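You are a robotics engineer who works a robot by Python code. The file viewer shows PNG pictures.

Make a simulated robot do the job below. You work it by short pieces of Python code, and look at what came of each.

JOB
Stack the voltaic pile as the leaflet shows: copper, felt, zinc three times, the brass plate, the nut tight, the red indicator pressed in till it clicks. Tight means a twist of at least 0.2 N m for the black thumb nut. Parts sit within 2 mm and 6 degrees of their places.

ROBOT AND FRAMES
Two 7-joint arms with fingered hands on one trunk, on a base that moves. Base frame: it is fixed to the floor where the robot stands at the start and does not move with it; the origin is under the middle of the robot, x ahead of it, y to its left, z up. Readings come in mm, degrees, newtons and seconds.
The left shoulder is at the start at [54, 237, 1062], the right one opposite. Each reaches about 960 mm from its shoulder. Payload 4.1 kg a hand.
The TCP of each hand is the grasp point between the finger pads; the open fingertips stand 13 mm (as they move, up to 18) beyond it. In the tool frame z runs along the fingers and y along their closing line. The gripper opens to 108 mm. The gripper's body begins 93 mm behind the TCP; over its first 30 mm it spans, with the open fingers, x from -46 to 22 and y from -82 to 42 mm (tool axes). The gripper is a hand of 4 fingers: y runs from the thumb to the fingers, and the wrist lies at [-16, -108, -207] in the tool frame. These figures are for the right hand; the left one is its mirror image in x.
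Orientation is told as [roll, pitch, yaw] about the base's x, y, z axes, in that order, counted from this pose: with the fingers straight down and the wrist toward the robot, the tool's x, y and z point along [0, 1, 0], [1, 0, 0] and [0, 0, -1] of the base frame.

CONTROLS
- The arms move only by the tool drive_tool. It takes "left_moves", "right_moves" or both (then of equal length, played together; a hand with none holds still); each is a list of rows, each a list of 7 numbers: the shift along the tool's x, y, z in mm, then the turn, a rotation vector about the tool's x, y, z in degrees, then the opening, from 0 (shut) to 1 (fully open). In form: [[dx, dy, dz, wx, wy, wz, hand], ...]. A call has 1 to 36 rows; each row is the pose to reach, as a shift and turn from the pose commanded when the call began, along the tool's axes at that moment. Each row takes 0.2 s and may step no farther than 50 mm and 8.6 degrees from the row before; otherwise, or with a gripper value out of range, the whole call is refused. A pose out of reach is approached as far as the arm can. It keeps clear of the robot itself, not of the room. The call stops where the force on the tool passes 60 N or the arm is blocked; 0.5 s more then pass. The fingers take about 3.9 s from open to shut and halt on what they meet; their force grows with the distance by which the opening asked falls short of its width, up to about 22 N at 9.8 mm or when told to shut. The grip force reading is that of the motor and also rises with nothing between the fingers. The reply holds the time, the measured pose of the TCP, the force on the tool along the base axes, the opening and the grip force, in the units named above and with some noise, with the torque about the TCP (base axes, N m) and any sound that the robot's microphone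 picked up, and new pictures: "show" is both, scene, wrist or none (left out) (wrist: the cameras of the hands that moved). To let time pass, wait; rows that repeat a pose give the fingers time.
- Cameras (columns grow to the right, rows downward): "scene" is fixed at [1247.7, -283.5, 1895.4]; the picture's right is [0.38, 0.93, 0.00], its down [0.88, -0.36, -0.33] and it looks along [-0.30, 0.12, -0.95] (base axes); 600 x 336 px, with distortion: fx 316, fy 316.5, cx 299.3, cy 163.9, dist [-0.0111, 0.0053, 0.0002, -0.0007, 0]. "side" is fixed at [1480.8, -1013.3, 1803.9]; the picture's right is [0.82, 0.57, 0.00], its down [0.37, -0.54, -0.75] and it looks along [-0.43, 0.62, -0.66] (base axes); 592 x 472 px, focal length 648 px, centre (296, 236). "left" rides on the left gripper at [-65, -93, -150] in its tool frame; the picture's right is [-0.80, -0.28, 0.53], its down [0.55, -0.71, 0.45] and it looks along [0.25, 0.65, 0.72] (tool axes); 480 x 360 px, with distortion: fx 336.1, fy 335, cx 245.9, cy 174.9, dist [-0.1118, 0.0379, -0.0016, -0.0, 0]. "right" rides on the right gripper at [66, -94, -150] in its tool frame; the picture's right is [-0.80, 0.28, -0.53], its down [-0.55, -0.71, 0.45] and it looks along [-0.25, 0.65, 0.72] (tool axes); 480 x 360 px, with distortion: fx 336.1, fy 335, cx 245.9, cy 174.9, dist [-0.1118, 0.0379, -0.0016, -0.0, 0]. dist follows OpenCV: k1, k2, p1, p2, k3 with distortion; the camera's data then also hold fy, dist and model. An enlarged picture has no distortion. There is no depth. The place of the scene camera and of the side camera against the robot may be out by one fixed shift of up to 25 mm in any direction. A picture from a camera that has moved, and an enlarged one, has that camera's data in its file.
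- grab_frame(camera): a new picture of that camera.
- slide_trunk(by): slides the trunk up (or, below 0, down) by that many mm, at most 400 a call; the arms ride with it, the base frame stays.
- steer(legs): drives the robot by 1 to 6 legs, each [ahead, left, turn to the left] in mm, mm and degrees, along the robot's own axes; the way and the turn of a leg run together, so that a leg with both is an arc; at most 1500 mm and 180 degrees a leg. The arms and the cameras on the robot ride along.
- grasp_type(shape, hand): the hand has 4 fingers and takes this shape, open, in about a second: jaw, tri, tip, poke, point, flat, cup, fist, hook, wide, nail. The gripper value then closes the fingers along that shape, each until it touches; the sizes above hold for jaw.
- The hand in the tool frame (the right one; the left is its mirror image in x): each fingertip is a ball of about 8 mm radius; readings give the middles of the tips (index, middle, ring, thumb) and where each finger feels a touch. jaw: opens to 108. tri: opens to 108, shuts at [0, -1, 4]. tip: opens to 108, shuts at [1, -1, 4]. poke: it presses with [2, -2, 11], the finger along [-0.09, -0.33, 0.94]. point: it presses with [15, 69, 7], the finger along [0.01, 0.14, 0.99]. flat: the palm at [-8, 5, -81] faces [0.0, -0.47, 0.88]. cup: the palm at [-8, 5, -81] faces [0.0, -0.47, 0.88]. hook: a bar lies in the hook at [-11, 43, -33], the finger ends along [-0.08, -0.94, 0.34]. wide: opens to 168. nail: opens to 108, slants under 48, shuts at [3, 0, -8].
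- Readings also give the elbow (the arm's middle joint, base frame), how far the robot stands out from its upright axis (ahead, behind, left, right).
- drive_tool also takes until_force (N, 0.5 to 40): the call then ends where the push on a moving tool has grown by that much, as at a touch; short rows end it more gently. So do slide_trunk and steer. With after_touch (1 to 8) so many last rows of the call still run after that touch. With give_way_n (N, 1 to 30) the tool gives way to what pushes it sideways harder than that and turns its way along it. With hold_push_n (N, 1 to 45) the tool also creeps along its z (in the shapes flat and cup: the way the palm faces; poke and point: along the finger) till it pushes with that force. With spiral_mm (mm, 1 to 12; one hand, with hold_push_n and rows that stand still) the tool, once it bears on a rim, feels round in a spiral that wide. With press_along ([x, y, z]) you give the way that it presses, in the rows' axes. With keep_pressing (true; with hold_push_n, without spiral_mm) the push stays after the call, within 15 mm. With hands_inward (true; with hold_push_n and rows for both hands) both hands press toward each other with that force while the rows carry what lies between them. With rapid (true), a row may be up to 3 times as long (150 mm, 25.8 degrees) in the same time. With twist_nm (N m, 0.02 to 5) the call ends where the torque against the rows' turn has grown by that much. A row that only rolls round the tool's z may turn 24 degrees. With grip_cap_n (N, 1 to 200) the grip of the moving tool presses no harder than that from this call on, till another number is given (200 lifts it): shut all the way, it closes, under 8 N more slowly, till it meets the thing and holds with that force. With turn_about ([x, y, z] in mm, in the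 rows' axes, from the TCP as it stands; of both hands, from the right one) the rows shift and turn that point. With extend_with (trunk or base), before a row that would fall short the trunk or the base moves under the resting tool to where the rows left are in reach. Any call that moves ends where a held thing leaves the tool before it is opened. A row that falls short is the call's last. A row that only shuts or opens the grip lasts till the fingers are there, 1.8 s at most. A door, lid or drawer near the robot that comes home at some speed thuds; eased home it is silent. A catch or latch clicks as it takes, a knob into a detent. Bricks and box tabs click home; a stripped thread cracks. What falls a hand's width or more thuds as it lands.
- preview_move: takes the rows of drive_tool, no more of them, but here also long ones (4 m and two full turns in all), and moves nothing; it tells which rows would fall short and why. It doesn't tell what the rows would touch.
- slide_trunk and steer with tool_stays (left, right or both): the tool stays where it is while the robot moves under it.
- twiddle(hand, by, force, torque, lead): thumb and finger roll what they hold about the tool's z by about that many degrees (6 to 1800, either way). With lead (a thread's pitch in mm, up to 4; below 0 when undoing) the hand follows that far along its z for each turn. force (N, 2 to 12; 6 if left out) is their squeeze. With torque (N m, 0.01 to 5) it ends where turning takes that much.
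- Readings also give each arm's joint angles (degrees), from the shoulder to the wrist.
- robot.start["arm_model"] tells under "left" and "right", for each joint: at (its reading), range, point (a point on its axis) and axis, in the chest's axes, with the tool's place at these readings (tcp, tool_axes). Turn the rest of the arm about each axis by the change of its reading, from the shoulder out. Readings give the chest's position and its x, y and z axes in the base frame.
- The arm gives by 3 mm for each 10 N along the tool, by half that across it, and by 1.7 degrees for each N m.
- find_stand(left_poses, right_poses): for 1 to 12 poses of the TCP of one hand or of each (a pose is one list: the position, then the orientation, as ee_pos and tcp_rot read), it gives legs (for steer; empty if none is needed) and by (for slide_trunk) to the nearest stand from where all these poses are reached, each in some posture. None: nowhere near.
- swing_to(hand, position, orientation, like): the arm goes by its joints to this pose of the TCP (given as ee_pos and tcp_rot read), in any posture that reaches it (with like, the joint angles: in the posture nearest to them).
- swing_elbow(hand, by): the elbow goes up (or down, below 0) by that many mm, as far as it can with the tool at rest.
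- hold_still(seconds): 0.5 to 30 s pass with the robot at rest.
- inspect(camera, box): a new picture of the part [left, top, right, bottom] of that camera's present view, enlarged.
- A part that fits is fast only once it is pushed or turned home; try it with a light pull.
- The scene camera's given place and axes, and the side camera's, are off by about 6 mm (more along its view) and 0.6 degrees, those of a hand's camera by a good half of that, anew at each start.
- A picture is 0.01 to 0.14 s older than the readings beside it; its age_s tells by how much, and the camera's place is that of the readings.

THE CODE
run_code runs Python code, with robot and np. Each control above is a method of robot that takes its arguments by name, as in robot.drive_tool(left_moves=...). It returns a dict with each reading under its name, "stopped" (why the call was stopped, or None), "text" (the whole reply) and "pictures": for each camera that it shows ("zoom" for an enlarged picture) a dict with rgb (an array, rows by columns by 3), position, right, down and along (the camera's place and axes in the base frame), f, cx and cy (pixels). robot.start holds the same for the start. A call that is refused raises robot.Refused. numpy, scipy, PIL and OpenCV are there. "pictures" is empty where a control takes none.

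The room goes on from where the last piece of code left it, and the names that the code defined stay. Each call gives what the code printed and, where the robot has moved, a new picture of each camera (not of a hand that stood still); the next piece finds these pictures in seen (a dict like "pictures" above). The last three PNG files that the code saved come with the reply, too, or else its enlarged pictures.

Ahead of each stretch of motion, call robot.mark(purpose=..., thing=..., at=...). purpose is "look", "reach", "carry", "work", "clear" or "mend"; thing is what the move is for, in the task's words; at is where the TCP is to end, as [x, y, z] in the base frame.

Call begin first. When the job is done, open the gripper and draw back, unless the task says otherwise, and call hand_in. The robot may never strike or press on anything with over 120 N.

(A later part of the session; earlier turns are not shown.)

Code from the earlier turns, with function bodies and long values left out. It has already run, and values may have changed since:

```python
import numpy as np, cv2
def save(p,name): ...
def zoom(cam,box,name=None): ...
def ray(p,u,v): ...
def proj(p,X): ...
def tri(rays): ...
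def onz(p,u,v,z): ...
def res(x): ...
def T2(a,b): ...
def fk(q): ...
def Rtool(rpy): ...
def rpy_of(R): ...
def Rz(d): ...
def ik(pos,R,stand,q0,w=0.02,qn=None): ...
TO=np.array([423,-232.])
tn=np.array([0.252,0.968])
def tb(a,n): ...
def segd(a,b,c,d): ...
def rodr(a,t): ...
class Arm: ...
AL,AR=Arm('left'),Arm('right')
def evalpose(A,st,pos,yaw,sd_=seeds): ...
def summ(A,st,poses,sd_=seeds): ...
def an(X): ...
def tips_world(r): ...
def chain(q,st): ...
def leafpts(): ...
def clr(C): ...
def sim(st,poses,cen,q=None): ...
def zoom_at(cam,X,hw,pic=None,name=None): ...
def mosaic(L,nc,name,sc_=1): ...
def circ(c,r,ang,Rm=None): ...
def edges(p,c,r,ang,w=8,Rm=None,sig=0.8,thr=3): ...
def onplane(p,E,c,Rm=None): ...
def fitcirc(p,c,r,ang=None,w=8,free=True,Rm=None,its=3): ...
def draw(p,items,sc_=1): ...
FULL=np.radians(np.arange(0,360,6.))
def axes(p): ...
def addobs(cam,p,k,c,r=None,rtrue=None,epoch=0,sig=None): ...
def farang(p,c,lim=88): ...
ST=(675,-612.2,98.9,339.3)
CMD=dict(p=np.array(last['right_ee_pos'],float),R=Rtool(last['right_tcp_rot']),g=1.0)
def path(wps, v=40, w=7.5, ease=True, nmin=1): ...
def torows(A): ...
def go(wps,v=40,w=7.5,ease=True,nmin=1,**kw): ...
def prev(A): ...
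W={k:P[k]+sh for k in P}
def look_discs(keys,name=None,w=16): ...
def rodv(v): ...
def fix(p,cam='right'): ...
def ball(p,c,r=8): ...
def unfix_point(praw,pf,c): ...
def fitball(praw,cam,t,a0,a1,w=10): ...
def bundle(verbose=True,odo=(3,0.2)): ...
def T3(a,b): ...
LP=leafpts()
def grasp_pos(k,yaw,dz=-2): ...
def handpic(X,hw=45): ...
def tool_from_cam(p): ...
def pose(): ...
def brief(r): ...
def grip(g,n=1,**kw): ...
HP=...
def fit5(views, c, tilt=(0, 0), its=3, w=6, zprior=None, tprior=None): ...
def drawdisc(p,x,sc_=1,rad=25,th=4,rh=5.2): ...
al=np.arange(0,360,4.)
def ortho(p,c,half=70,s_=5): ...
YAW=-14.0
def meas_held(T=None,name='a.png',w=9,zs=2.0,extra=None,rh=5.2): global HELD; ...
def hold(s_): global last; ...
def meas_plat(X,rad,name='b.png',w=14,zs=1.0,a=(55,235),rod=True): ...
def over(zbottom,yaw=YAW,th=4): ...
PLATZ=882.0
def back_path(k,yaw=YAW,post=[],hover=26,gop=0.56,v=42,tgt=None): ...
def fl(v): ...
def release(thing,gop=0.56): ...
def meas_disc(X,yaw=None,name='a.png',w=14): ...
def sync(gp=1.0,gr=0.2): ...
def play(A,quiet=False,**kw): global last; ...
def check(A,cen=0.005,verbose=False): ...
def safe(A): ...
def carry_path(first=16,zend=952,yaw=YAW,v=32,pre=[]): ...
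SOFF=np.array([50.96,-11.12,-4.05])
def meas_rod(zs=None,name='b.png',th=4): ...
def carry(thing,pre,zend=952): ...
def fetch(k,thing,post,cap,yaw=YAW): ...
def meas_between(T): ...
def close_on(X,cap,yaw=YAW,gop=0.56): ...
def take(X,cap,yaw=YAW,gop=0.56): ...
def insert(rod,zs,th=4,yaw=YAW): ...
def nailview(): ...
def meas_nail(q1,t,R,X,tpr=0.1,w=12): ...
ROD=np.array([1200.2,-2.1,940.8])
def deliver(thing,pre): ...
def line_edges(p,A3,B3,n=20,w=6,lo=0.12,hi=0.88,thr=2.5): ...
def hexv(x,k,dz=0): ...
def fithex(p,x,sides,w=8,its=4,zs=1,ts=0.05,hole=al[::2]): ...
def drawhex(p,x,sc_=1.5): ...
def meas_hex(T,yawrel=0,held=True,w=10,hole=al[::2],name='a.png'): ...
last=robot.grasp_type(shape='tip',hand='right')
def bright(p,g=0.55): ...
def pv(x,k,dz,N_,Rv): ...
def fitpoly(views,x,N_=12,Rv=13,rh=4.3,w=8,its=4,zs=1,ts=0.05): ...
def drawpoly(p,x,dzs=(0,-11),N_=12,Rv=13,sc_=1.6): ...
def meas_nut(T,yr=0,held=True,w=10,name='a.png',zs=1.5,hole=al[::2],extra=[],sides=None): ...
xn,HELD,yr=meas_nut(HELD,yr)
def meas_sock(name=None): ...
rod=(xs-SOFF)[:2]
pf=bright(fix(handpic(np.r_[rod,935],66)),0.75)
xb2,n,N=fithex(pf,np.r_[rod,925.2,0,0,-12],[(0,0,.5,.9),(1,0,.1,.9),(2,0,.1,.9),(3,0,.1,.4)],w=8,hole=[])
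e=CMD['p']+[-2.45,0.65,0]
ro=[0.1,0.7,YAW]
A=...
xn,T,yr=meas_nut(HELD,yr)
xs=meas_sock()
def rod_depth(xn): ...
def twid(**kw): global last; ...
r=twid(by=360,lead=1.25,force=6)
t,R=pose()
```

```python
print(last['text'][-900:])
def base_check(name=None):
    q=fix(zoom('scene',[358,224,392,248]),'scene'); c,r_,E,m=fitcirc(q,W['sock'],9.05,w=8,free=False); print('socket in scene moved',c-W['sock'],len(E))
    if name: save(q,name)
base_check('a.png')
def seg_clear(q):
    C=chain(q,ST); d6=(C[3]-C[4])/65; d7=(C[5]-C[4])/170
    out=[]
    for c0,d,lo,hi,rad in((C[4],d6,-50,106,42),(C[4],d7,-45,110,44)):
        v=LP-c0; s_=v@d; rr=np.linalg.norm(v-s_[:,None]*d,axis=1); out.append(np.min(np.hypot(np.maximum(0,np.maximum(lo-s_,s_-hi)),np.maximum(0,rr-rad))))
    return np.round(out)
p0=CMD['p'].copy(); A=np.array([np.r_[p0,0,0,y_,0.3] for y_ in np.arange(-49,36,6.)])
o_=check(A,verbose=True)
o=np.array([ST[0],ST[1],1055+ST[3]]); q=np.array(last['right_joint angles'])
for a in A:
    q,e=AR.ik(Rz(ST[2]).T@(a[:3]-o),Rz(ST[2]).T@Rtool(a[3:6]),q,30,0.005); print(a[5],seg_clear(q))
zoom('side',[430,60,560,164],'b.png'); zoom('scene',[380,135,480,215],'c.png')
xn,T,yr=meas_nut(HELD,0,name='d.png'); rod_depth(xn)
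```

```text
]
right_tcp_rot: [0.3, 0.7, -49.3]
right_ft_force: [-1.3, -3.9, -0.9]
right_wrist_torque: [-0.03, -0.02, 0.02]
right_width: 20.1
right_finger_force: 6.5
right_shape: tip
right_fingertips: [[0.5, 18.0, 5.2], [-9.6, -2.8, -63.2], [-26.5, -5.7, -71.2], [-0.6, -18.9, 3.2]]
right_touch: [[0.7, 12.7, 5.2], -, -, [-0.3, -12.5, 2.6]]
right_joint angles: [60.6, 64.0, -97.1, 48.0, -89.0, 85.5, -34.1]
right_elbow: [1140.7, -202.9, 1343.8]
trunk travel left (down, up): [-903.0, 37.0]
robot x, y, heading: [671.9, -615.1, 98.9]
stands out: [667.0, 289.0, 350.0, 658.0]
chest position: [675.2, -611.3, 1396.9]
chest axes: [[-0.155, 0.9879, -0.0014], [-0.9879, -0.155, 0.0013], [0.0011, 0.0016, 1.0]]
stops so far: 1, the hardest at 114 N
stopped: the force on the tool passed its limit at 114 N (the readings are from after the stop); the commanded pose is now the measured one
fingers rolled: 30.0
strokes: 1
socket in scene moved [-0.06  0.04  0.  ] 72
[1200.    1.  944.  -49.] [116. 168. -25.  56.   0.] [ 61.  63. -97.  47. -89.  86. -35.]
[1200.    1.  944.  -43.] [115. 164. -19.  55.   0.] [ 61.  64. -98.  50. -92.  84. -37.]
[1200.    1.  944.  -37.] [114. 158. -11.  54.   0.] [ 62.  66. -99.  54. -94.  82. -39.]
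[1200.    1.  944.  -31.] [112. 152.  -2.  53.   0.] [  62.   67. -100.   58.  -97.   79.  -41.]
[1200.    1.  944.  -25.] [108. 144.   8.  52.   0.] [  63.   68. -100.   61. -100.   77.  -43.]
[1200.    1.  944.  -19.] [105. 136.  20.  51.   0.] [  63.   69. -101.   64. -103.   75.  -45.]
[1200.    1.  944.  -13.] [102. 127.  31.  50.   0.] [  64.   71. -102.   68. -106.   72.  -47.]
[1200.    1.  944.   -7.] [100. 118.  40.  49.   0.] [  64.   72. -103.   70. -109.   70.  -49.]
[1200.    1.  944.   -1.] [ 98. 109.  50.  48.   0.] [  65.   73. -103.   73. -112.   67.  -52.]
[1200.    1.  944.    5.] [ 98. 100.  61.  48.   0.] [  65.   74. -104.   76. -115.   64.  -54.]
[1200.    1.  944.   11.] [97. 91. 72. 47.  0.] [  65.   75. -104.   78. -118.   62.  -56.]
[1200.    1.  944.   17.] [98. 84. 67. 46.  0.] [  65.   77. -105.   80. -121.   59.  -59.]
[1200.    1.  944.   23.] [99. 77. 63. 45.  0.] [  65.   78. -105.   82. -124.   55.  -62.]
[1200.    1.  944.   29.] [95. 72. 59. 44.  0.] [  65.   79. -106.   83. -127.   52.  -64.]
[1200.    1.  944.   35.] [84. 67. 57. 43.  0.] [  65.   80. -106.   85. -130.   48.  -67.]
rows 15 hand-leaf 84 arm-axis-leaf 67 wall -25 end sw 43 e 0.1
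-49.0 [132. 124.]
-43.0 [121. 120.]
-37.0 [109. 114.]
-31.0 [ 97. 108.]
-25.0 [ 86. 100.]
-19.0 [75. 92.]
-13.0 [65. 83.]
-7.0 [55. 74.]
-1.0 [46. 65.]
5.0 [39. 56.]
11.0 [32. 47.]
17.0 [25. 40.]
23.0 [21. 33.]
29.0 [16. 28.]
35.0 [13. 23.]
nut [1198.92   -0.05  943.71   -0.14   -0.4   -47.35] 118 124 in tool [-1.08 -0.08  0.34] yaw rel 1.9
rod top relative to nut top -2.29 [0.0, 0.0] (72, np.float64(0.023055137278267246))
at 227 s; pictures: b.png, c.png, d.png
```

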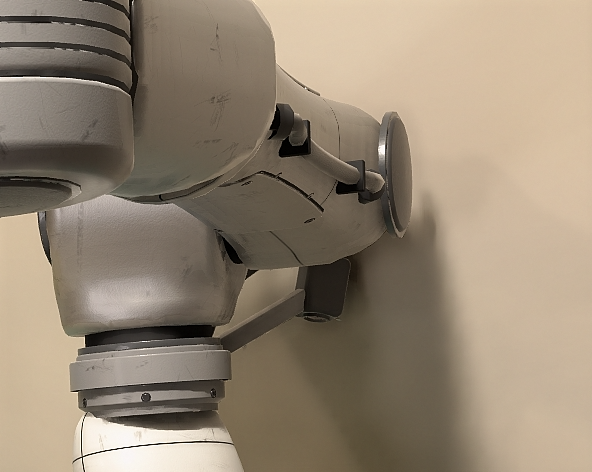

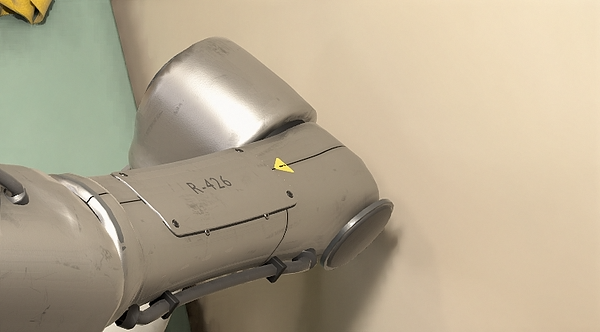

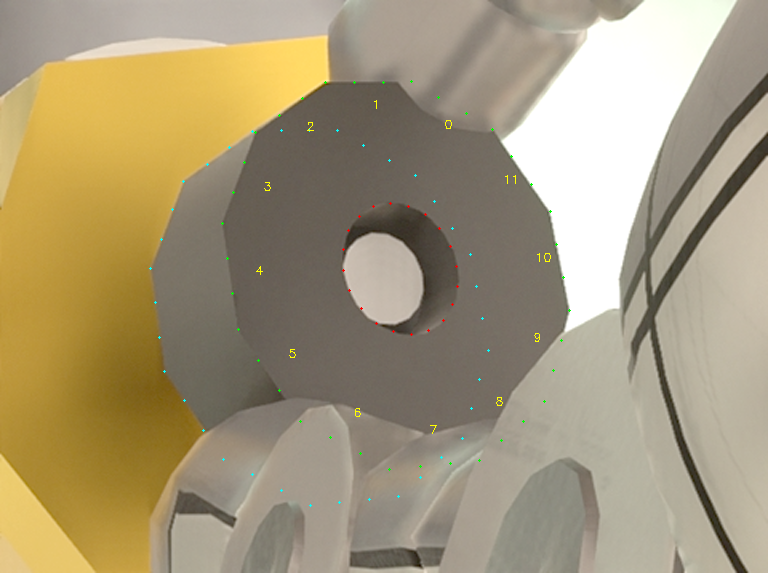

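```python
NAX=np.array([-0.6,-0.6,0.])
GO,GC=0.31,0.13
def stroke_rows(c,y0,y1,g0,g1,n,dz=0,rp=(0,0.2)):
    s_=(1-np.cos(np.pi*np.arange(1,n+1)/n))/2*0.6+0.4*np.arange(1,n+1)/n; out=[]
    for u in s_:
        y_=y0+(y1-y0)*u; out.append(np.r_[c+[0,0,dz*u]-Rtool([0,0,y_])@NAX,rpy_of(rodv([rp[0],rp[1],0])@Rtool([0,0,y_])),g0+(g1-g0)*u])
    return out
robot.mark(purpose='mend',thing='thumb nut',at=[1200,-1,944])
c=np.r_[xn[:2],CMD['p'][2]]
A=[np.r_[CMD['p'],rpy_of(CMD['R']),GO]]+stroke_rows(c,-49.3,14,GO,GO,11,rp=(0,0))
r=play(A)
def meas_nut_free(c,yaw0,name='a.png'):
    t,R=pose(); yaw=rpy_of(R)[2]; pf=bright(fix(handpic(c,44))); best=None
    c0,_,_,_=fitcirc(pf,c,4.3,w=14,free=False,its=4)
    for dy in (-10,0,10):
        x,n,N=fitpoly([(pf,[(1,0),(2,0),(-2,0),(-1,0),(4,-10.3),(5,-10.3)],al[::2])],np.r_[c,0,0,yaw+dy],w=14,its=5,zs=0.05)
        if best is None or n>best[1]: best=(x,n,N)
    x=best[0]; x[5]=yaw+(x[5]-yaw+15)%30-15
    x,n,N=fitpoly([(pf,[(1,0),(2,0),(-2,0),(-1,0),(0,0),(4,-10.3),(5,-10.3),(3,0),(4,0),(5,0)],al[::2])],x,w=4,zs=1.5)
    print('nut',x,n,N,'in tool',R.T@(x[:3]-t)); save(drawpoly(pf,x,dzs=(0,-10.3)),name); return x
xn=meas_nut_free(xn[:3],0); rod_depth(xn)
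zoom('side',[380,80,510,184],'b.png'); zoom('scene',[290,135,420,235],'c.png');
```

```text
Traceback (most recent call last):
  File "code92", line 12, in <module>
    r=play(A)
  File "code51", line 6, in play
    r=robot.drive_tool(right_moves=torows(A),**kw); last=r
Refused: row 2 steps farther than a row can; nothing moved
at 227 s; pictures: scene, side
```

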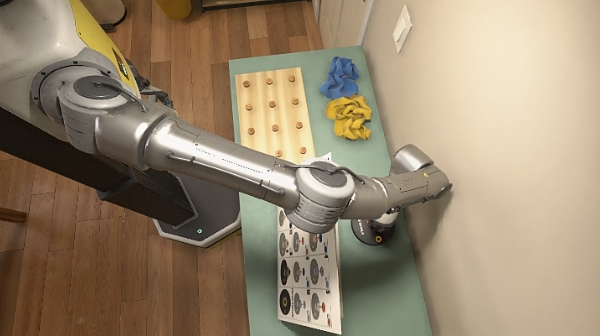

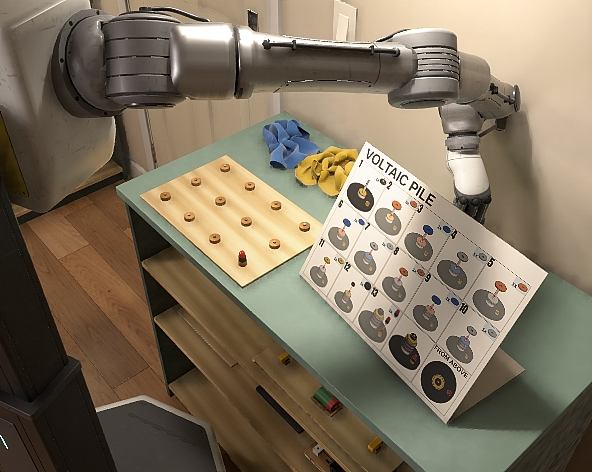

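```python
print(rpy_of(CMD['R'])); sync(1,1); print(CMD['p'],rpy_of(CMD['R']))
A=[np.r_[CMD['p'],rpy_of(CMD['R']),GO]]+stroke_rows(c,-49.3,12,GO,GO,11,rp=(0,0))
print(np.round(torows(A),1))
r=play(A)
def meas_nut_free(c,yaw0=0,name='a.png'):
    t,R=pose(); yaw=rpy_of(R)[2]; pf=bright(fix(handpic(c,44))); best=None
    for dy in (-10,0,10):
        x,n,N=fitpoly([(pf,[(1,0),(2,0),(-2,0),(-1,0),(4,-10.3),(5,-10.3)],al[::2])],np.r_[c,0,0,yaw+dy],w=16,its=5,zs=0.05)
        if best is None or n>best[1]: best=(x,n,N)
    x=best[0]; x[5]=yaw+(x[5]-yaw+15)%30-15
    x,n,N=fitpoly([(pf,[(1,0),(2,0),(-2,0),(-1,0),(0,0),(4,-10.3),(5,-10.3),(3,0),(4,0),(5,0)],al[::2])],x,w=4,zs=1.5)
    print('nut',x,n,N,'in tool',R.T@(x[:3]-t)); save(drawpoly(pf,x,dzs=(0,-10.3)),name); return x
t,R=pose(); xn=meas_nut_free(t+R@[-0.6,-0.6,0.5]); rod_depth(xn)
zoom('side',[380,80,510,184],'b.png'); zoom('scene',[290,135,420,235],'c.png');
```

```text
[  0.13   0.42 -21.1 ]
[1199.79    0.58  944.06] [  0.37   0.63 -49.26]
[[  0.    0.    0.    0.    0.    0.    0.3]
 [ -0.4   0.5  -0.   -0.6  -0.4  -2.9   0.3]
 [ -0.4   0.4  -0.   -0.6  -0.4  -7.3   0.3]
 [ -0.4   0.4  -0.   -0.6  -0.4 -13.    0.3]
 [ -0.3   0.3  -0.   -0.6  -0.5 -19.6   0.3]
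 [ -0.3   0.2  -0.   -0.5  -0.5 -26.9   0.3]
 [ -0.2   0.1  -0.   -0.5  -0.5 -34.3   0.3]
 [ -0.2  -0.   -0.   -0.5  -0.6 -41.6   0.3]
 [ -0.2  -0.1  -0.   -0.4  -0.6 -48.2   0.3]
 [ -0.2  -0.2   0.   -0.4  -0.6 -53.9   0.3]
 [ -0.2  -0.3   0.   -0.4  -0.7 -58.3   0.3]
 [ -0.3  -0.3   0.   -0.4  -0.7 -61.3   0.3]]
t 231.0 pos [1198.84   -0.22  943.94] [-0.29  0.25 11.55] err [-0.55 -0.88 -0.12] F [-0.4, -0.6, -0.1] T [0.01, -0.04, -0.01] w 33.6 ff 0.1 stopped None
   q [  65.   76. -104.   79. -119.   62.  -57.] sw 47 clr [298, 298, 149, 90, 90] tips [[-0.3, 24.5, 5.2], [-8.5, -3.4, -51.4], [-1.8, -25.0, 3.6]]
    {'stops so far': '1, the hardest at 114 N'}
nut [1199.82   -0.82  943.38   -0.     -0.01   12.62] 143 147 in tool [-0.78  0.84  0.56]
rod top relative to nut top -2.24 [0.0, 0.0] (72, np.float64(0.027629169475515525))
at 231 s; pictures: scene, right, side, a.png, b.png, c.png
```

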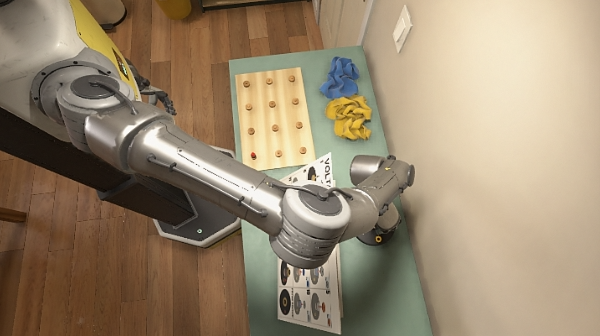

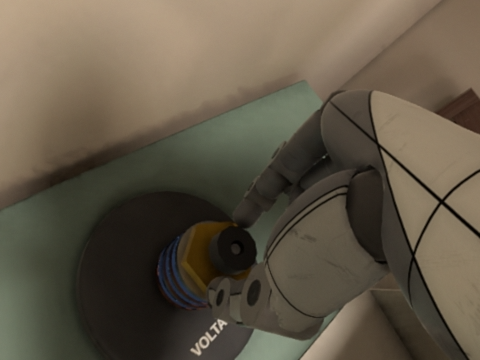

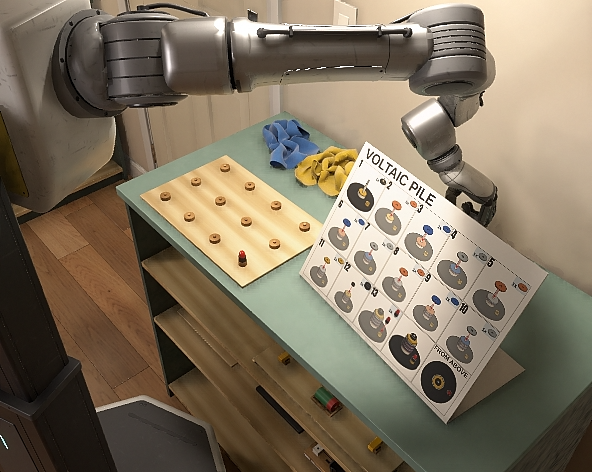

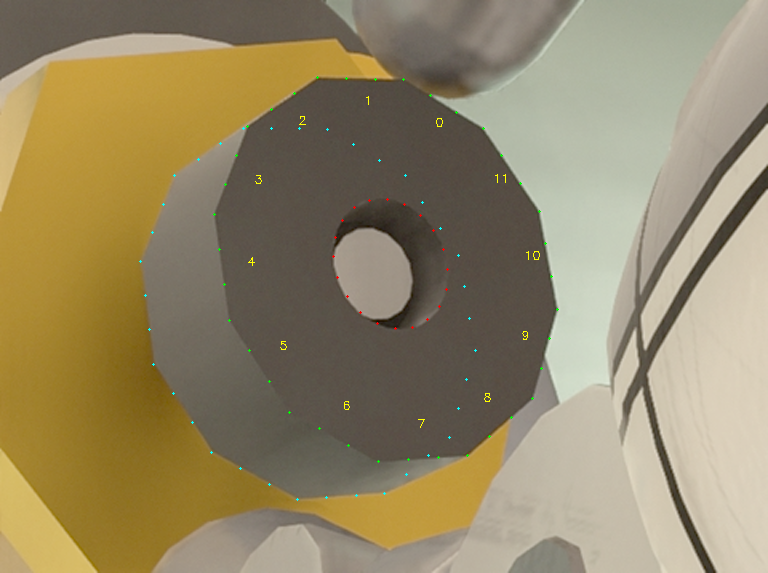

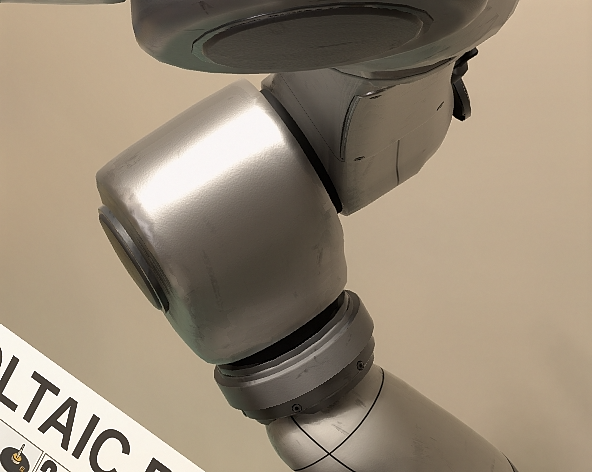

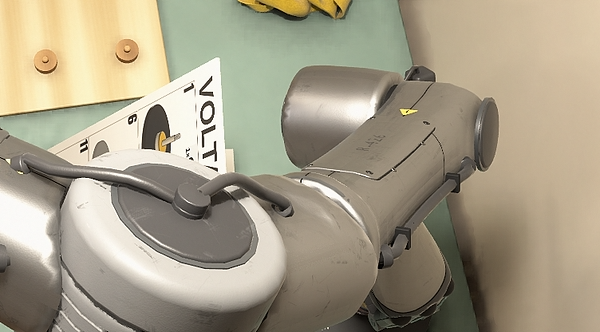

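```python
def wall_ext(q,t,R):
    C=chain(np.array(q),ST); d6=(C[3]-C[4])/65; dn=d6[:2]@tn
    return np.array([(C[4,:2]-TO)@tn+106*dn+30*np.sqrt(max(0,1-dn*dn)),(((HP@R.T+t)[:,:2]-TO)@tn).max()])
WHIT=wall_ext([60.6,64.0,-97.1,48.0,-89.0,85.5,-34.1],np.array([1199.79,0.58,944.06]),Rtool([0.37,0.63,-49.26])); print(WHIT)
Y0,Y1=20,-30; TURNED=[33.]
def stroke(cap=6,tw=0.13,n=7,back=True):
    global xn
    y0=rpy_of(CMD['R'])[2]; c=xn[:3]+[0,0,0.5]
    A=[np.r_[c-Rtool([0,0,y0])@NAX,0,0,y0,GO-0.03],np.r_[c-Rtool([0,0,y0])@NAX,0,0,y0,GC]]+stroke_rows(c,y0,Y1,GC,GC,n,dz=-0.2,rp=(0,0))
    r=play(A,quiet=True,grip_cap_n=cap,twist_nm=tw); t,R=pose(); y1=rpy_of(R)[2]; gap=WHIT-wall_ext(r['right_joint angles'],t,R)
    print('stroke to %.0f'%y1,'F',r['right_ft_force'],'T',r['right_wrist_torque'],'ff',r['right_finger_force'],'wall gap',np.round(gap),'sw %.0f'%AR.swivel(np.array(r['right_joint angles'])),{k:v for k,v in r.items() if 'sound' in k or 'heard' in k})
    if r['stopped'] or not back: return False
    assert gap.min()>12
    c=CMD['p']+CMD['R']@NAX; y1=rpy_of(CMD['R'])[2]
    r=play([np.r_[CMD['p'],rpy_of(CMD['R']),GO]]+stroke_rows(c,y1,Y0,GO,GO,8,rp=(0,0)),quiet=True); assert not r['stopped']
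    t,R=pose(); old=xn[5]; xn=meas_nut_free(t+R@[-0.6,-0.6,0.5]); dd=(y0-Y1)+((old-xn[5])-(y0-Y1)+22)%30-22; TURNED[0]+=dd
    print('   turned %.0f total %.0f leaf gap'%(dd,TURNED[0]),seg_clear(np.array(r['right_joint angles']))); rod_depth(xn)
    return True
robot.mark(purpose='work',thing='thumb nut',at=[1200,-1,941])
for i in range(3):
    if not stroke(n=8): break
```

```text
[537.72 567.2 ]
stroke to -30 F [1.1, -2.0, 1.5] T [0.0, -0.06, 0.04] ff 5.8 wall gap [19. 25.] sw 54 {}
nut [1200.82   -0.9   944.33    0.     -0.     32.05] 141 143 in tool [-1.65 -0.38  0.4 ]
   turned 41 total 74 leaf gap [23. 36.]
rod top relative to nut top -2.13 [0.0, 0.0] (72, np.float64(0.01843669846286078))
stroke to -30 F [-0.1, -1.7, -0.1] T [-0.04, -0.01, 0.03] ff 5.8 wall gap [19. 24.] sw 54 {}
nut [1200.01   -0.98  943.82    0.     -0.01   14.03] 145 147 in tool [ 1.02 -1.18 -0.04]
   turned 48 total 122 leaf gap [21. 35.]
rod top relative to nut top -2.03 [0.0, 0.0] (72, np.float64(0.0015189779640050194))
stroke to -30 F [2.1, -0.8, 0.6] T [-0.05, -0.02, 0.01] ff 6.1 wall gap [19. 23.] sw 53 {}
nut [1200.49   -1.22  944.72   -0.01   -0.02   28.99] 141 146 in tool [-1.25 -0.63  1.4 ]
   turned 45 total 167 leaf gap [25. 38.]
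rod top relative to nut top -1.89 [0.0, 0.0] (72, np.float64(0.004043751566175757))
at 250 s; pictures: scene, right, side, a.png
```

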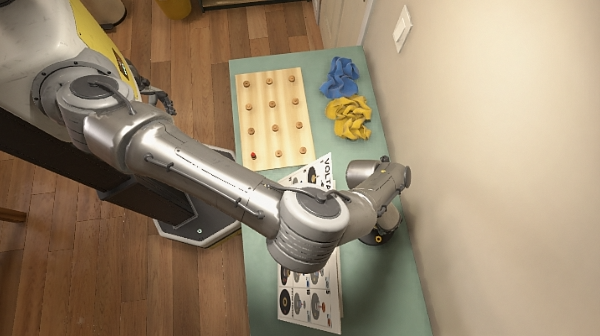

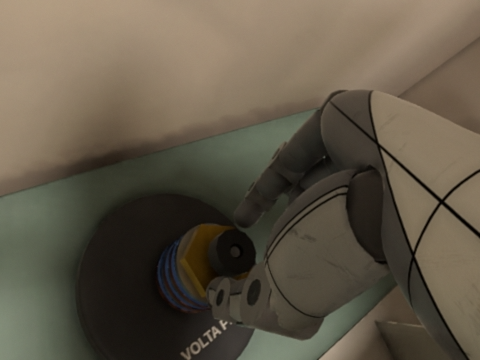

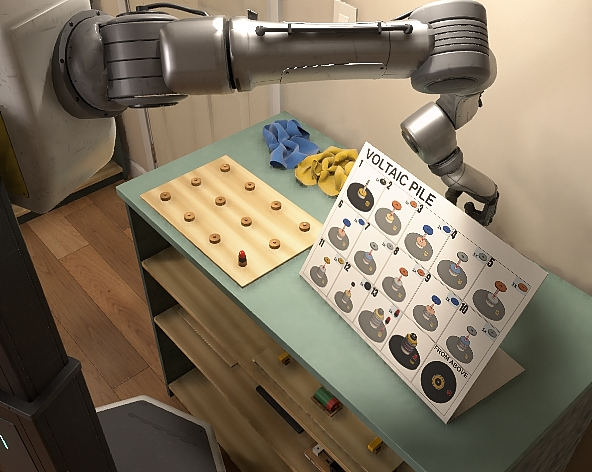

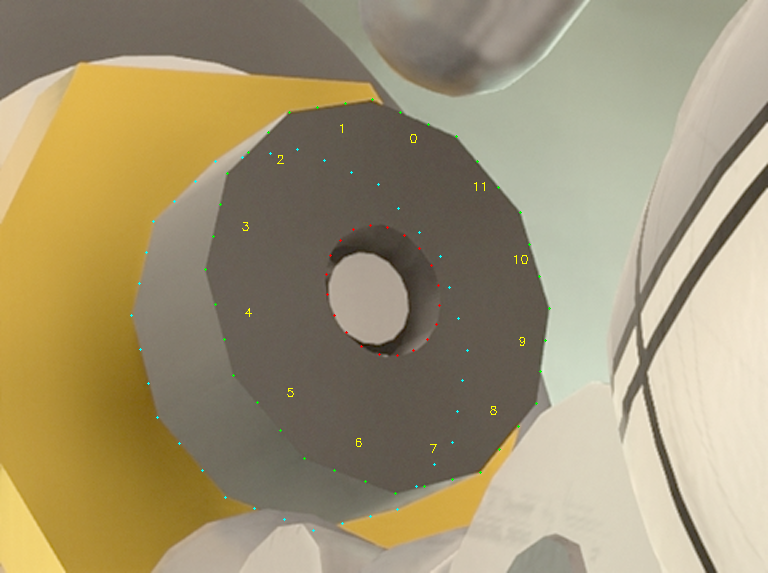

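```python
PROF=np.cumsum([6,12,14,12,6.])
def strokes3(ns=3):
    global xn,last,dep
    t,R=pose(); T=R.T@(xn[:3]-t); y0=rpy_of(R)[2]; assert 17<y0<22.5
    corr=np.r_[0.7*(T[:2]-[-0.5,-0.5]),0.7*(T[2]-0.6)]; off=np.zeros(3); rows=[]
    for i in range(ns):
        rows.append([*off,0,0,0,GC]); rows+=[[*off,0,0,a,GC] for a in PROF]; rows.append([*off,0,0,50,GO])
        off=off+[0,0,0.13]+(corr if i==0 else 0); rows+=[[*off,0,0,50-a,GO] for a in PROF]
    r=robot.drive_tool(right_moves=[[float(v) for v in w_] for w_ in rows],grip_cap_n=6); last=r; CMD['g']=GO; sync(1,1 if r['stopped'] else 0.3)
    q=np.array(r['right_joint angles']); o=np.array([ST[0],ST[1],1055+ST[3]]); q2=q.copy()
    for y_ in np.linspace(20,-30,9): q2,e=AR.ik(Rz(ST[2]).T@(CMD['p']-o),Rz(ST[2]).T@Rtool([0,0,y_]),q2,30,0.005)
    gap=WHIT-wall_ext(q2,CMD['p'],Rtool([0,0,-30]))
    print('t',r['t'],r['stopped'],'sw %.1f'%AR.swivel(q),'leaf',seg_clear(q),'wall at stroke end',np.round(gap),{k:v for k,v in r.items() if 'sound' in k or 'heard' in k})
    t,R=pose(); xn=meas_nut_free(t+R@[-0.6,-0.6,0.6]); dep=rod_depth(xn)
    return (not r['stopped']) and gap.min()>13 and seg_clear(q).min()>15
ok=strokes3(); print(ok); base_check()
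```

```text
t 262.2 None sw 45.7 leaf [23. 36.] wall at stroke end [17. 22.] {}
nut [1200.08    0.1   943.32    0.03    0.03    8.07] 140 148 in tool [-1.08  0.35  0.88]
rod top relative to nut top -1.40 [0.0, 0.0] (72, np.float64(0.001546363179273147))
True
socket in scene moved [-0.07  0.05  0.  ] 72
at 262 s; pictures: scene, side, a.png
```

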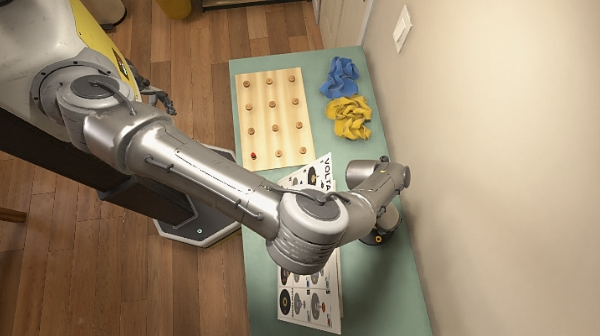

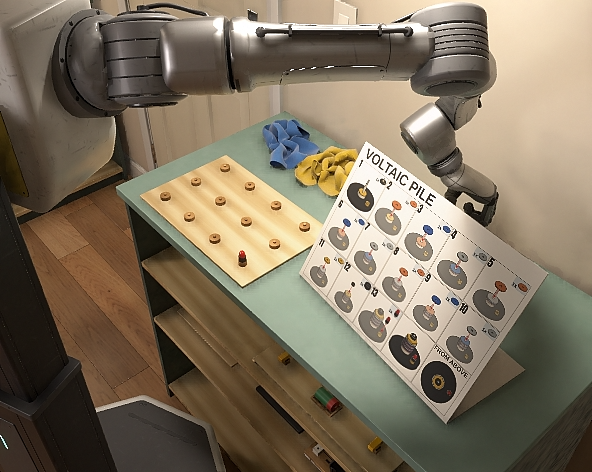

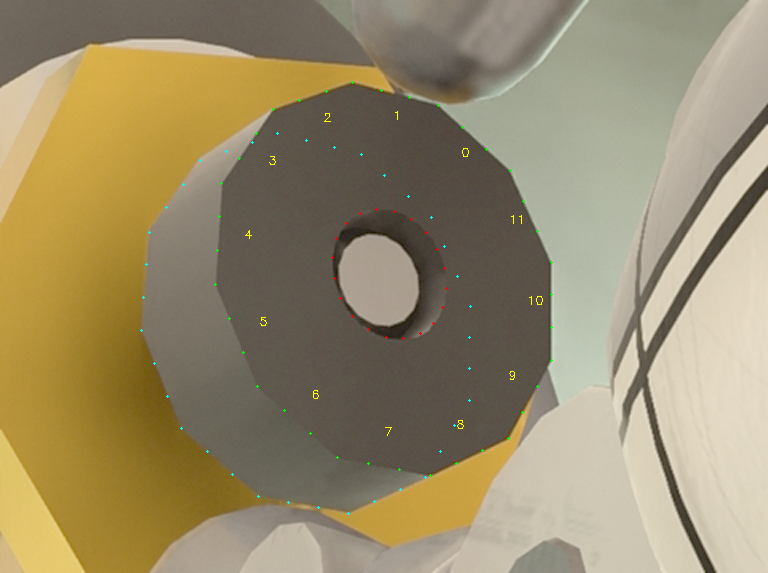

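```python
def rod_depth(xn):
    pf=bright(fix(handpic(xn[:3],40)),0.8); best=None
    for z0 in dep+np.arange(-0.2,1.0,0.3):
        c,r_,E,m=fitcirc(pf,xn[:3]+[0,0,z0],3.0,w=3,free=False)
        if best is None or len(E)-m*100>best[0]: best=(len(E)-m*100,c,len(E),m)
    o,d=ray(pf,*proj(pf,best[1])[0]); X,e=tri([(o,d),(xn[:3],np.array([0,0,1.]))]); print('rod top relative to nut top %.2f'%(X[2]-xn[2]),e,best[2]); return X[2]-xn[2]
for i in range(4):
    d_=dep; ok=strokes3()
    if not ok or dep-d_<0.33: break
```

```text
t 275.0 None sw 44.4 leaf [22. 35.] wall at stroke end [18. 24.] {}
nut [1200.02   -1.04  942.43    0.01   -0.     17.83] 141 146 in tool [ 0.33 -1.6   0.91]
rod top relative to nut top -0.95 [0.0, 0.0] 72
t 287.9 None sw 44.9 leaf [22. 36.] wall at stroke end [18. 23.] {}
nut [1200.22   -0.11  942.78    0.     -0.02   26.09] 142 146 in tool [-0.24 -0.16  0.23]
rod top relative to nut top -0.41 [0.0, 0.0] 72
t 300.6 None sw 44.2 leaf [23. 36.] wall at stroke end [19. 24.] {}
nut [1200.18   -1.37  941.33   -0.     -0.02   11.23] 139 148 in tool [-0.2  -0.15  1.76]
rod top relative to nut top 0.04 [0.0, 0.0] 69
t 313.3 None sw 43.8 leaf [21. 34.] wall at stroke end [17. 22.] {}
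nut [1199.51    0.12  940.98    0.01   -0.19   23.21] 137 146 in tool [-1.68 -0.52 -0.06]
rod top relative to nut top 0.51 [0.0, 0.0] 71
at 313 s; pictures: scene, right, side, a.png
```

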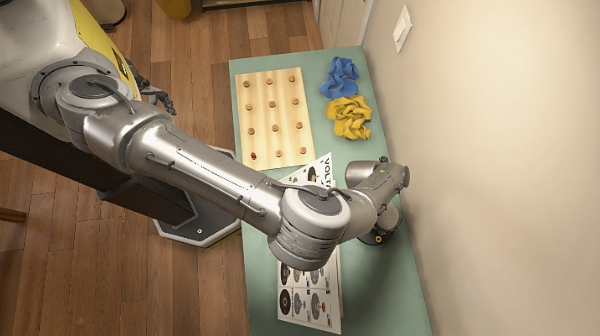

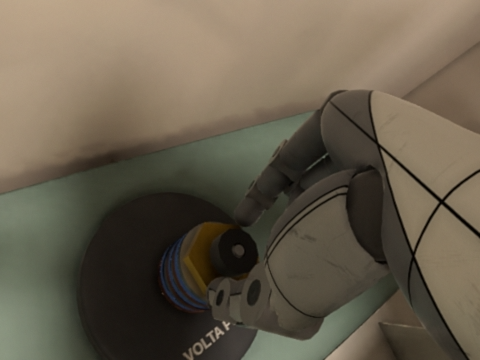

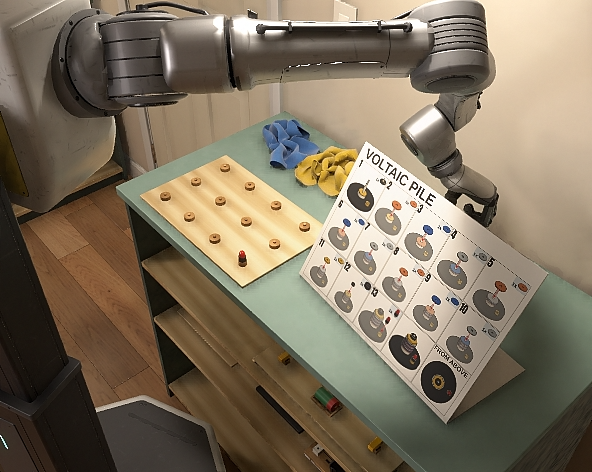

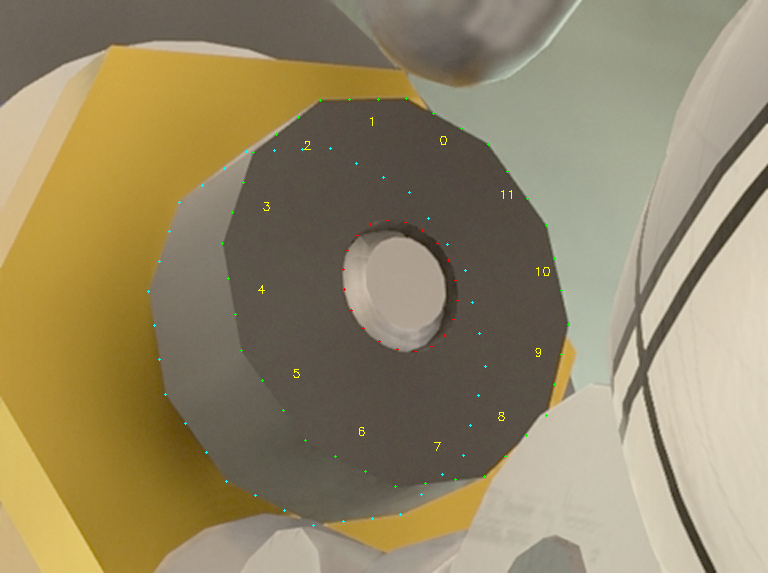

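```python
def plate_yaw(y0=-12,name='b.png'):
    t,R=pose(); yaw=rpy_of(R)[2]; c=xn[:3]-[0,0,15]; pf=bright(fix(handpic(c,60)),0.75)
    k0=int(round((yaw-y0)/60)); sides=[(k,0,.15,.85) for k in range(6) if 45<(y0+60*k-yaw)%360<155]
    x,n,N=fithex(pf,np.r_[c,0,0,y0],sides,w=12,hole=[],zs=0.05); print('plate yaw %.1f'%x[5],'offset',x[:2]-xn[:2],n,N); save(drawhex(pf,x),name); return x[5]
py=plate_yaw()
for i in range(4):
    ok=stroke(cap=8,tw=0.11,n=8)
    if not ok: break
    dep=rod_depth(xn); py=plate_yaw(py)
```

```text
plate yaw -12.1 offset [ 0.47 -0.02] 42 43
stroke to -30 F [-0.6, 0.6, -0.2] T [-0.02, -0.02, 0.03] ff 7.8 wall gap [21. 25.] sw 52 {}
nut [1199.81   -0.86  942.16    0.     -0.04   34.91] 141 146 in tool [ 0.72 -0.19  0.51]
   turned 48 total 215 leaf gap [19. 32.]
rod top relative to nut top 0.71 [0.0, 0.0] 69
rod top relative to nut top 0.70 [0.0, 0.0] 71
plate yaw -11.9 offset [ 0.59 -0.05] 43 43
stroke to -30 F [1.7, 0.3, -0.1] T [0.0, -0.01, 0.04] ff 8.5 wall gap [19. 23.] sw 52 {}
nut [1200.8    -1.53  941.53   -0.01   -0.04   18.09] 144 148 in tool [-2.38 -0.85  1.27]
   turned 47 total 262 leaf gap [23. 36.]
rod top relative to nut top 0.89 [0.0, 0.0] 69
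rod top relative to nut top 0.89 [0.0, 0.0] 68
plate yaw -11.9 offset [ 0.66 -0.08] 42 43
stroke to -30 F [-1.4, 1.5, 1.7] T [0.0, 0.01, 0.06] ff 7.8 wall gap [21. 25.] sw 52 {}
nut [1200.54   -2.58  940.14    0.     -0.02   33.31] 141 146 in tool [ 0.27 -0.85  0.57]
   turned 45 total 307 leaf gap [21. 34.]
rod top relative to nut top 1.05 [0.0, 0.0] 67
rod top relative to nut top 1.03 [0.0, 0.0] 68
plate yaw -12.0 offset [ 0.72 -0.08] 43 43
stroke to -30 F [0.2, 0.9, -0.7] T [-0.03, -0.01, 0.02] ff 8.3 wall gap [20. 24.] sw 52 {}
nut [1201.01   -1.34  939.72    0.     -0.02   12.59] 139 148 in tool [-0.75 -0.37 -0.41]
   turned 51 total 357 leaf gap [20. 33.]
rod top relative to nut top 1.22 [0.0, 0.0] 71
rod top relative to nut top 1.22 [0.0, 0.0] 71
plate yaw -11.9 offset [ 0.82 -0.08] 43 43
at 339 s; pictures: scene, right, side, a.png, b.png
```

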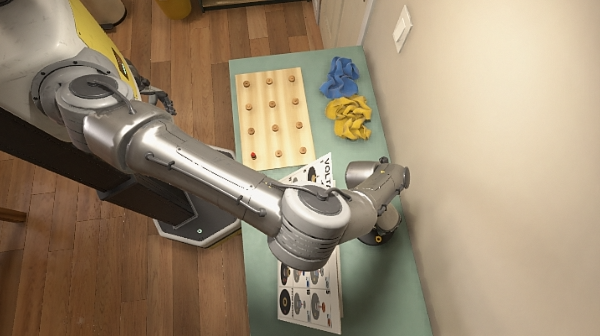

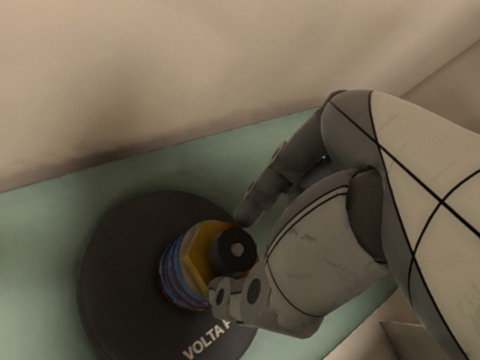

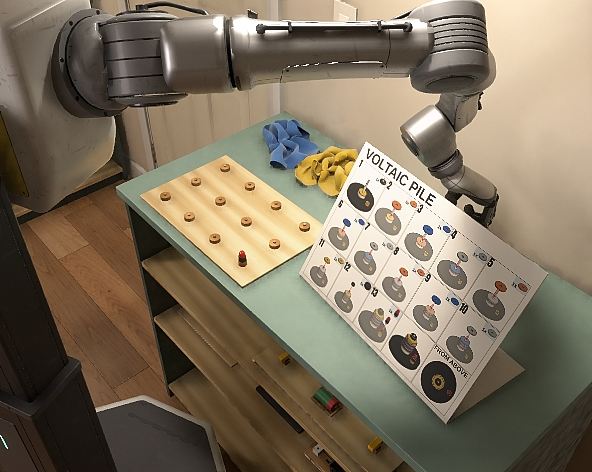

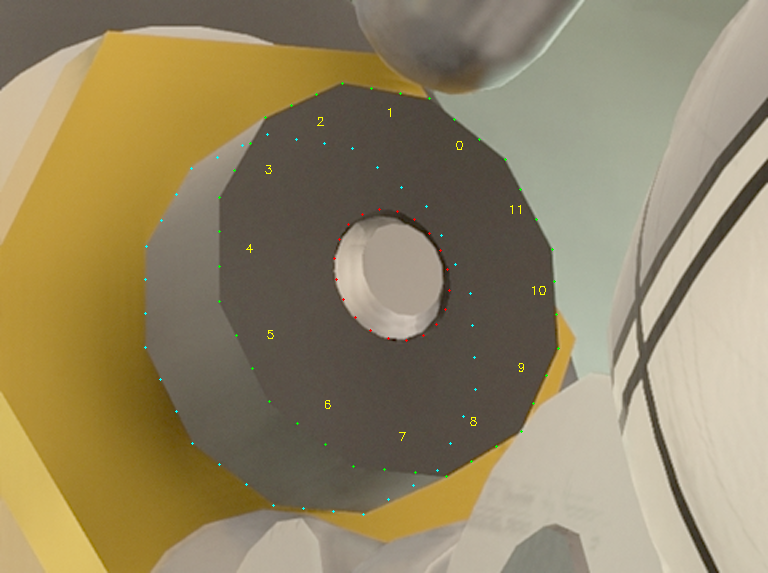

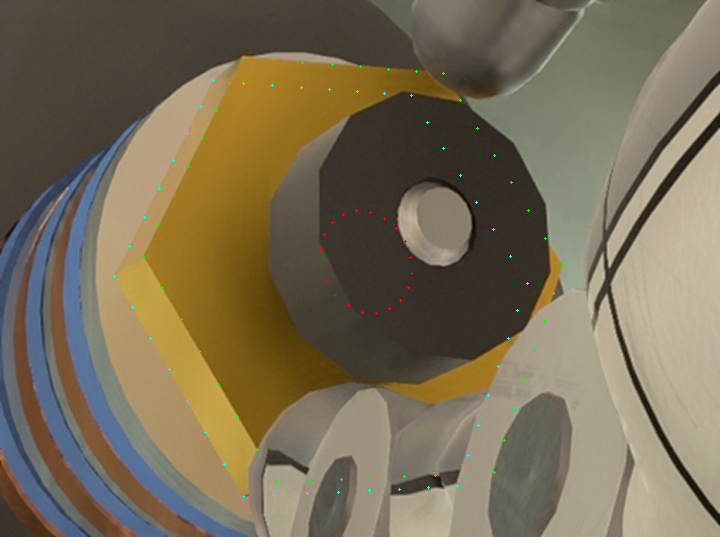

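```python
for i in range(6):
    d_=dep; ok=stroke(cap=8,tw=0.11,n=8)
    if not ok: break
    dep=rod_depth(xn); py=plate_yaw(py)
    if dep-d_<0.09 or abs(py+12)>2: break
```

```text
stroke to -30 F [-0.5, -2.4, -0.5] T [0.0, -0.01, 0.0] ff 7.8 wall gap [19. 23.] sw 52 {}
nut [1200.06   -1.41  939.49   -0.     -0.     26.72] 128 145 in tool [-0.17 -0.39  0.64]
   turned 46 total 403 leaf gap [19. 32.]
rod top relative to nut top 1.40 [0.0, 0.0] 72
rod top relative to nut top 1.39 [0.0, 0.0] 71
plate yaw -11.9 offset [ 0.85 -0.1 ] 43 43
stroke to -30 F [-0.6, -1.6, -1.2] T [0.0, 0.04, 0.04] ff 7.4 wall gap [19. 24.] sw 52 {}
nut [1200.41   -0.22  938.61    0.     -0.     12.73] 122 148 in tool [-1.45 -0.19  0.64]
   turned 44 total 447 leaf gap [22. 35.]
rod top relative to nut top 1.54 [0.0, 0.0] 71
rod top relative to nut top 1.54 [0.0, 0.0] 71
plate yaw -11.9 offset [ 0.96 -0.12] 42 43
stroke to -30 F [-1.1, 0.0, 0.0] T [0.03, 0.0, 0.03] ff 7.4 wall gap [19. 24.] sw 52 {}
nut [1199.79   -0.35  940.93   -0.     -0.03   21.47] 125 147 in tool [-0.07 -1.71  0.53]
   turned 51 total 498 leaf gap [21. 34.]
rod top relative to nut top 1.74 [0.0, 0.0] 72
rod top relative to nut top 1.74 [0.0, 0.0] 72
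plate yaw -11.9 offset [ 1.03 -0.13] 43 43
stroke to -30 F [2.2, 1.4, 0.5] T [0.02, -0.07, 0.04] ff 7.9 wall gap [20. 25.] sw 52 {}
nut [1200.92   -1.16  940.28    0.     -0.41   33.89] 122 146 in tool [-0.72  0.81  0.42]
   turned 48 total 546 leaf gap [18. 31.]
rod top relative to nut top 1.92 [0.0, 0.0] 72
rod top relative to nut top 1.91 [0.0, 0.0] 72
plate yaw -11.7 offset [ 1.15 -0.15] 43 43
stroke to -30 F [-1.1, 0.8, 0.6] T [0.0, -0.02, 0.01] ff 7.9 wall gap [20. 24.] sw 52 {}
nut [1200.8    -0.26  939.12   -0.01   -0.03   19.24] 130 148 in tool [-0.67 -0.64  0.85]
   turned 45 total 591 leaf gap [19. 32.]
rod top relative to nut top 2.06 [0.0, 0.0] 71
rod top relative to nut top 2.05 [0.0, 0.0] 72
plate yaw -11.9 offset [ 1.25 -0.17] 43 43
stroke to -30 F [-2.0, -1.3, 0.7] T [-0.03, -0.03, 0.02] ff 8.0 wall gap [20. 25.] sw 52 {}
nut [1200.93   -0.95  939.8    -0.01   -0.31   28.85] 130 147 in tool [-0.52 -0.27  0.04]
   turned 50 total 641 leaf gap [21. 34.]
rod top relative to nut top 2.23 [0.0, 0.0] 72
rod top relative to nut top 2.22 [0.0, 0.0] 72
plate yaw -12.0 offset [ 1.32 -0.23] 43 43
at 376 s; pictures: scene, side, a.png, b.png
```

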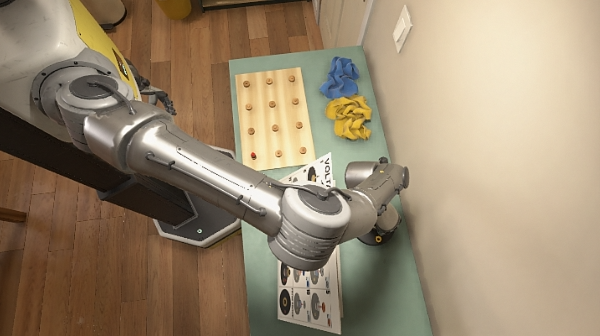

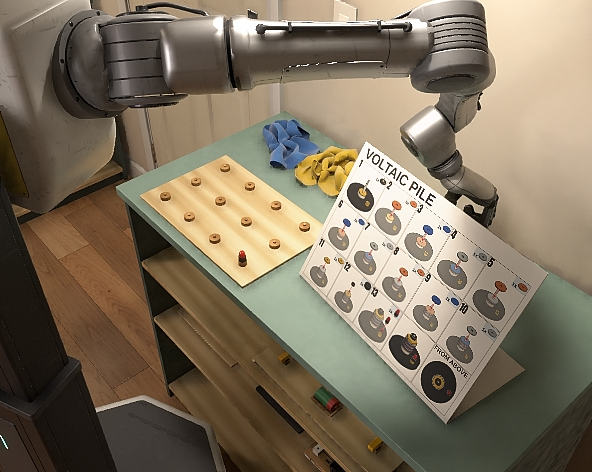

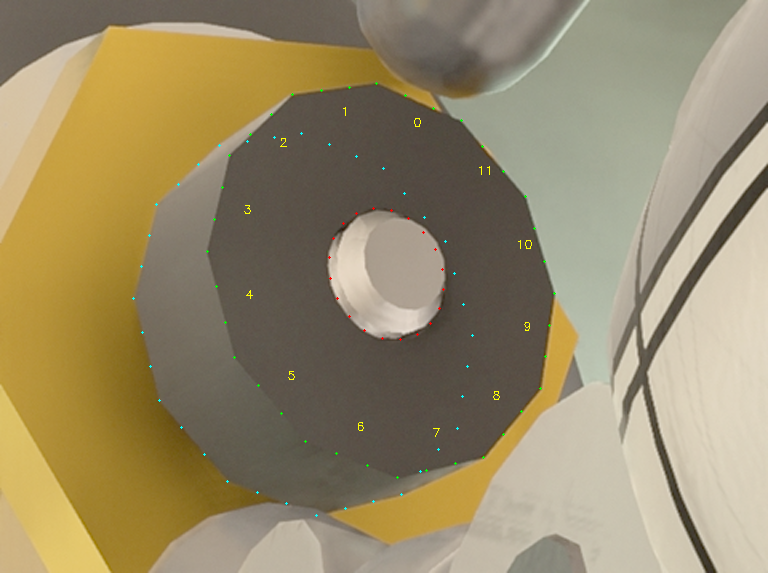

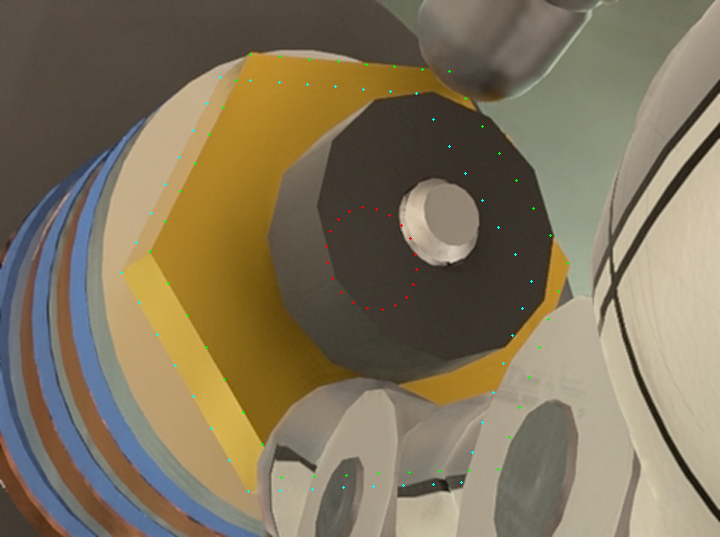

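```python
def stroke(cap=6,tw=0.13,n=7,back=True,zt=0.9,gc=GC):
    global xn
    y0=rpy_of(CMD['R'])[2]; c=xn[:3]+[0,0,zt]
    A=[np.r_[c-Rtool([0,0,y0])@NAX,0,0,y0,GO-0.03],np.r_[c-Rtool([0,0,y0])@NAX,0,0,y0,gc]]+stroke_rows(c,y0,Y1,gc,gc,n,dz=-0.15,rp=(0,0))
    r=play(A,quiet=True,grip_cap_n=cap,twist_nm=tw); t,R=pose(); y1=rpy_of(R)[2]; gap=WHIT-wall_ext(r['right_joint angles'],t,R)
    print('stroke to %.0f'%y1,'F',r['right_ft_force'],'T',r['right_wrist_torque'],'ff',r['right_finger_force'],'wall gap',np.round(gap),{k:v for k,v in r.items() if 'sound' in k or 'heard' in k})
    if r['stopped'] or not back: return False
    assert gap.min()>12
    go_back(y0-Y1); return True
def go_back(exp=0):
    global xn
    c=CMD['p']+CMD['R']@NAX; y1=rpy_of(CMD['R'])[2]
    r=play([np.r_[CMD['p'],rpy_of(CMD['R']),GO]]+stroke_rows(c,y1,Y0,GO,GO,max(2,int(np.ceil((Y0-y1)/6.3))),rp=(0,0)),quiet=True); assert not r['stopped']
    t,R=pose(); old=xn[5]; xn=meas_nut_free(t+R@[-0.6,-0.6,0.9]); dd=exp+((old-xn[5])-exp+24)%30-24
    print('   turned %.0f leaf gap'%dd,seg_clear(np.array(r['right_joint angles'])))
for i in range(6):
    d_=dep; ok=stroke(cap=9,tw=0.11,n=8,gc=0.1)
    if not ok: break
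    dep=rod_depth(xn); py=plate_yaw(py)
    if dep-d_<0.09 or abs(py+12)>2: break
```

```text
stroke to -30 F [-1.7, -1.1, 0.6] T [-0.01, 0.0, 0.06] ff 9.0 wall gap [19. 24.] {}
nut [1199.98   -0.74  938.61   -0.01   -0.01   12.07] 129 148 in tool [-0.13 -1.09  1.16]
   turned 47 leaf gap [22. 35.]
rod top relative to nut top 2.36 [0.0, 0.0] 72
plate yaw -12.9 offset [ 1.33 -0.2 ] 43 43
stroke to -30 F [-0.1, -2.2, 0.3] T [-0.02, -0.01, 0.06] ff 9.1 wall gap [19. 23.] {}
nut [1202.21   -0.37  938.8    -0.01   -0.04   29.34] 128 146 in tool [ 0.55 -1.19 -0.32]
   turned 43 leaf gap [19. 32.]
rod top relative to nut top 2.47 [0.0, 0.0] 72
plate yaw -13.7 offset [ 1.34 -0.19] 43 43
stroke to -30 F [2.0, 2.1, 0.6] T [0.02, -0.03, 0.09] ff 7.6 wall gap [19. 23.] {}
nut [1201.17   -1.09  939.97   -0.01   -0.02   14.17] 129 145 in tool [-1.85 -0.09  0.56]
   turned 45 leaf gap [22. 35.]
rod top relative to nut top 2.52 [0.0, 0.0] 71
plate yaw -14.5 offset [ 1.35 -0.21] 43 43
at 395 s; pictures: scene, side, a.png, b.png
```

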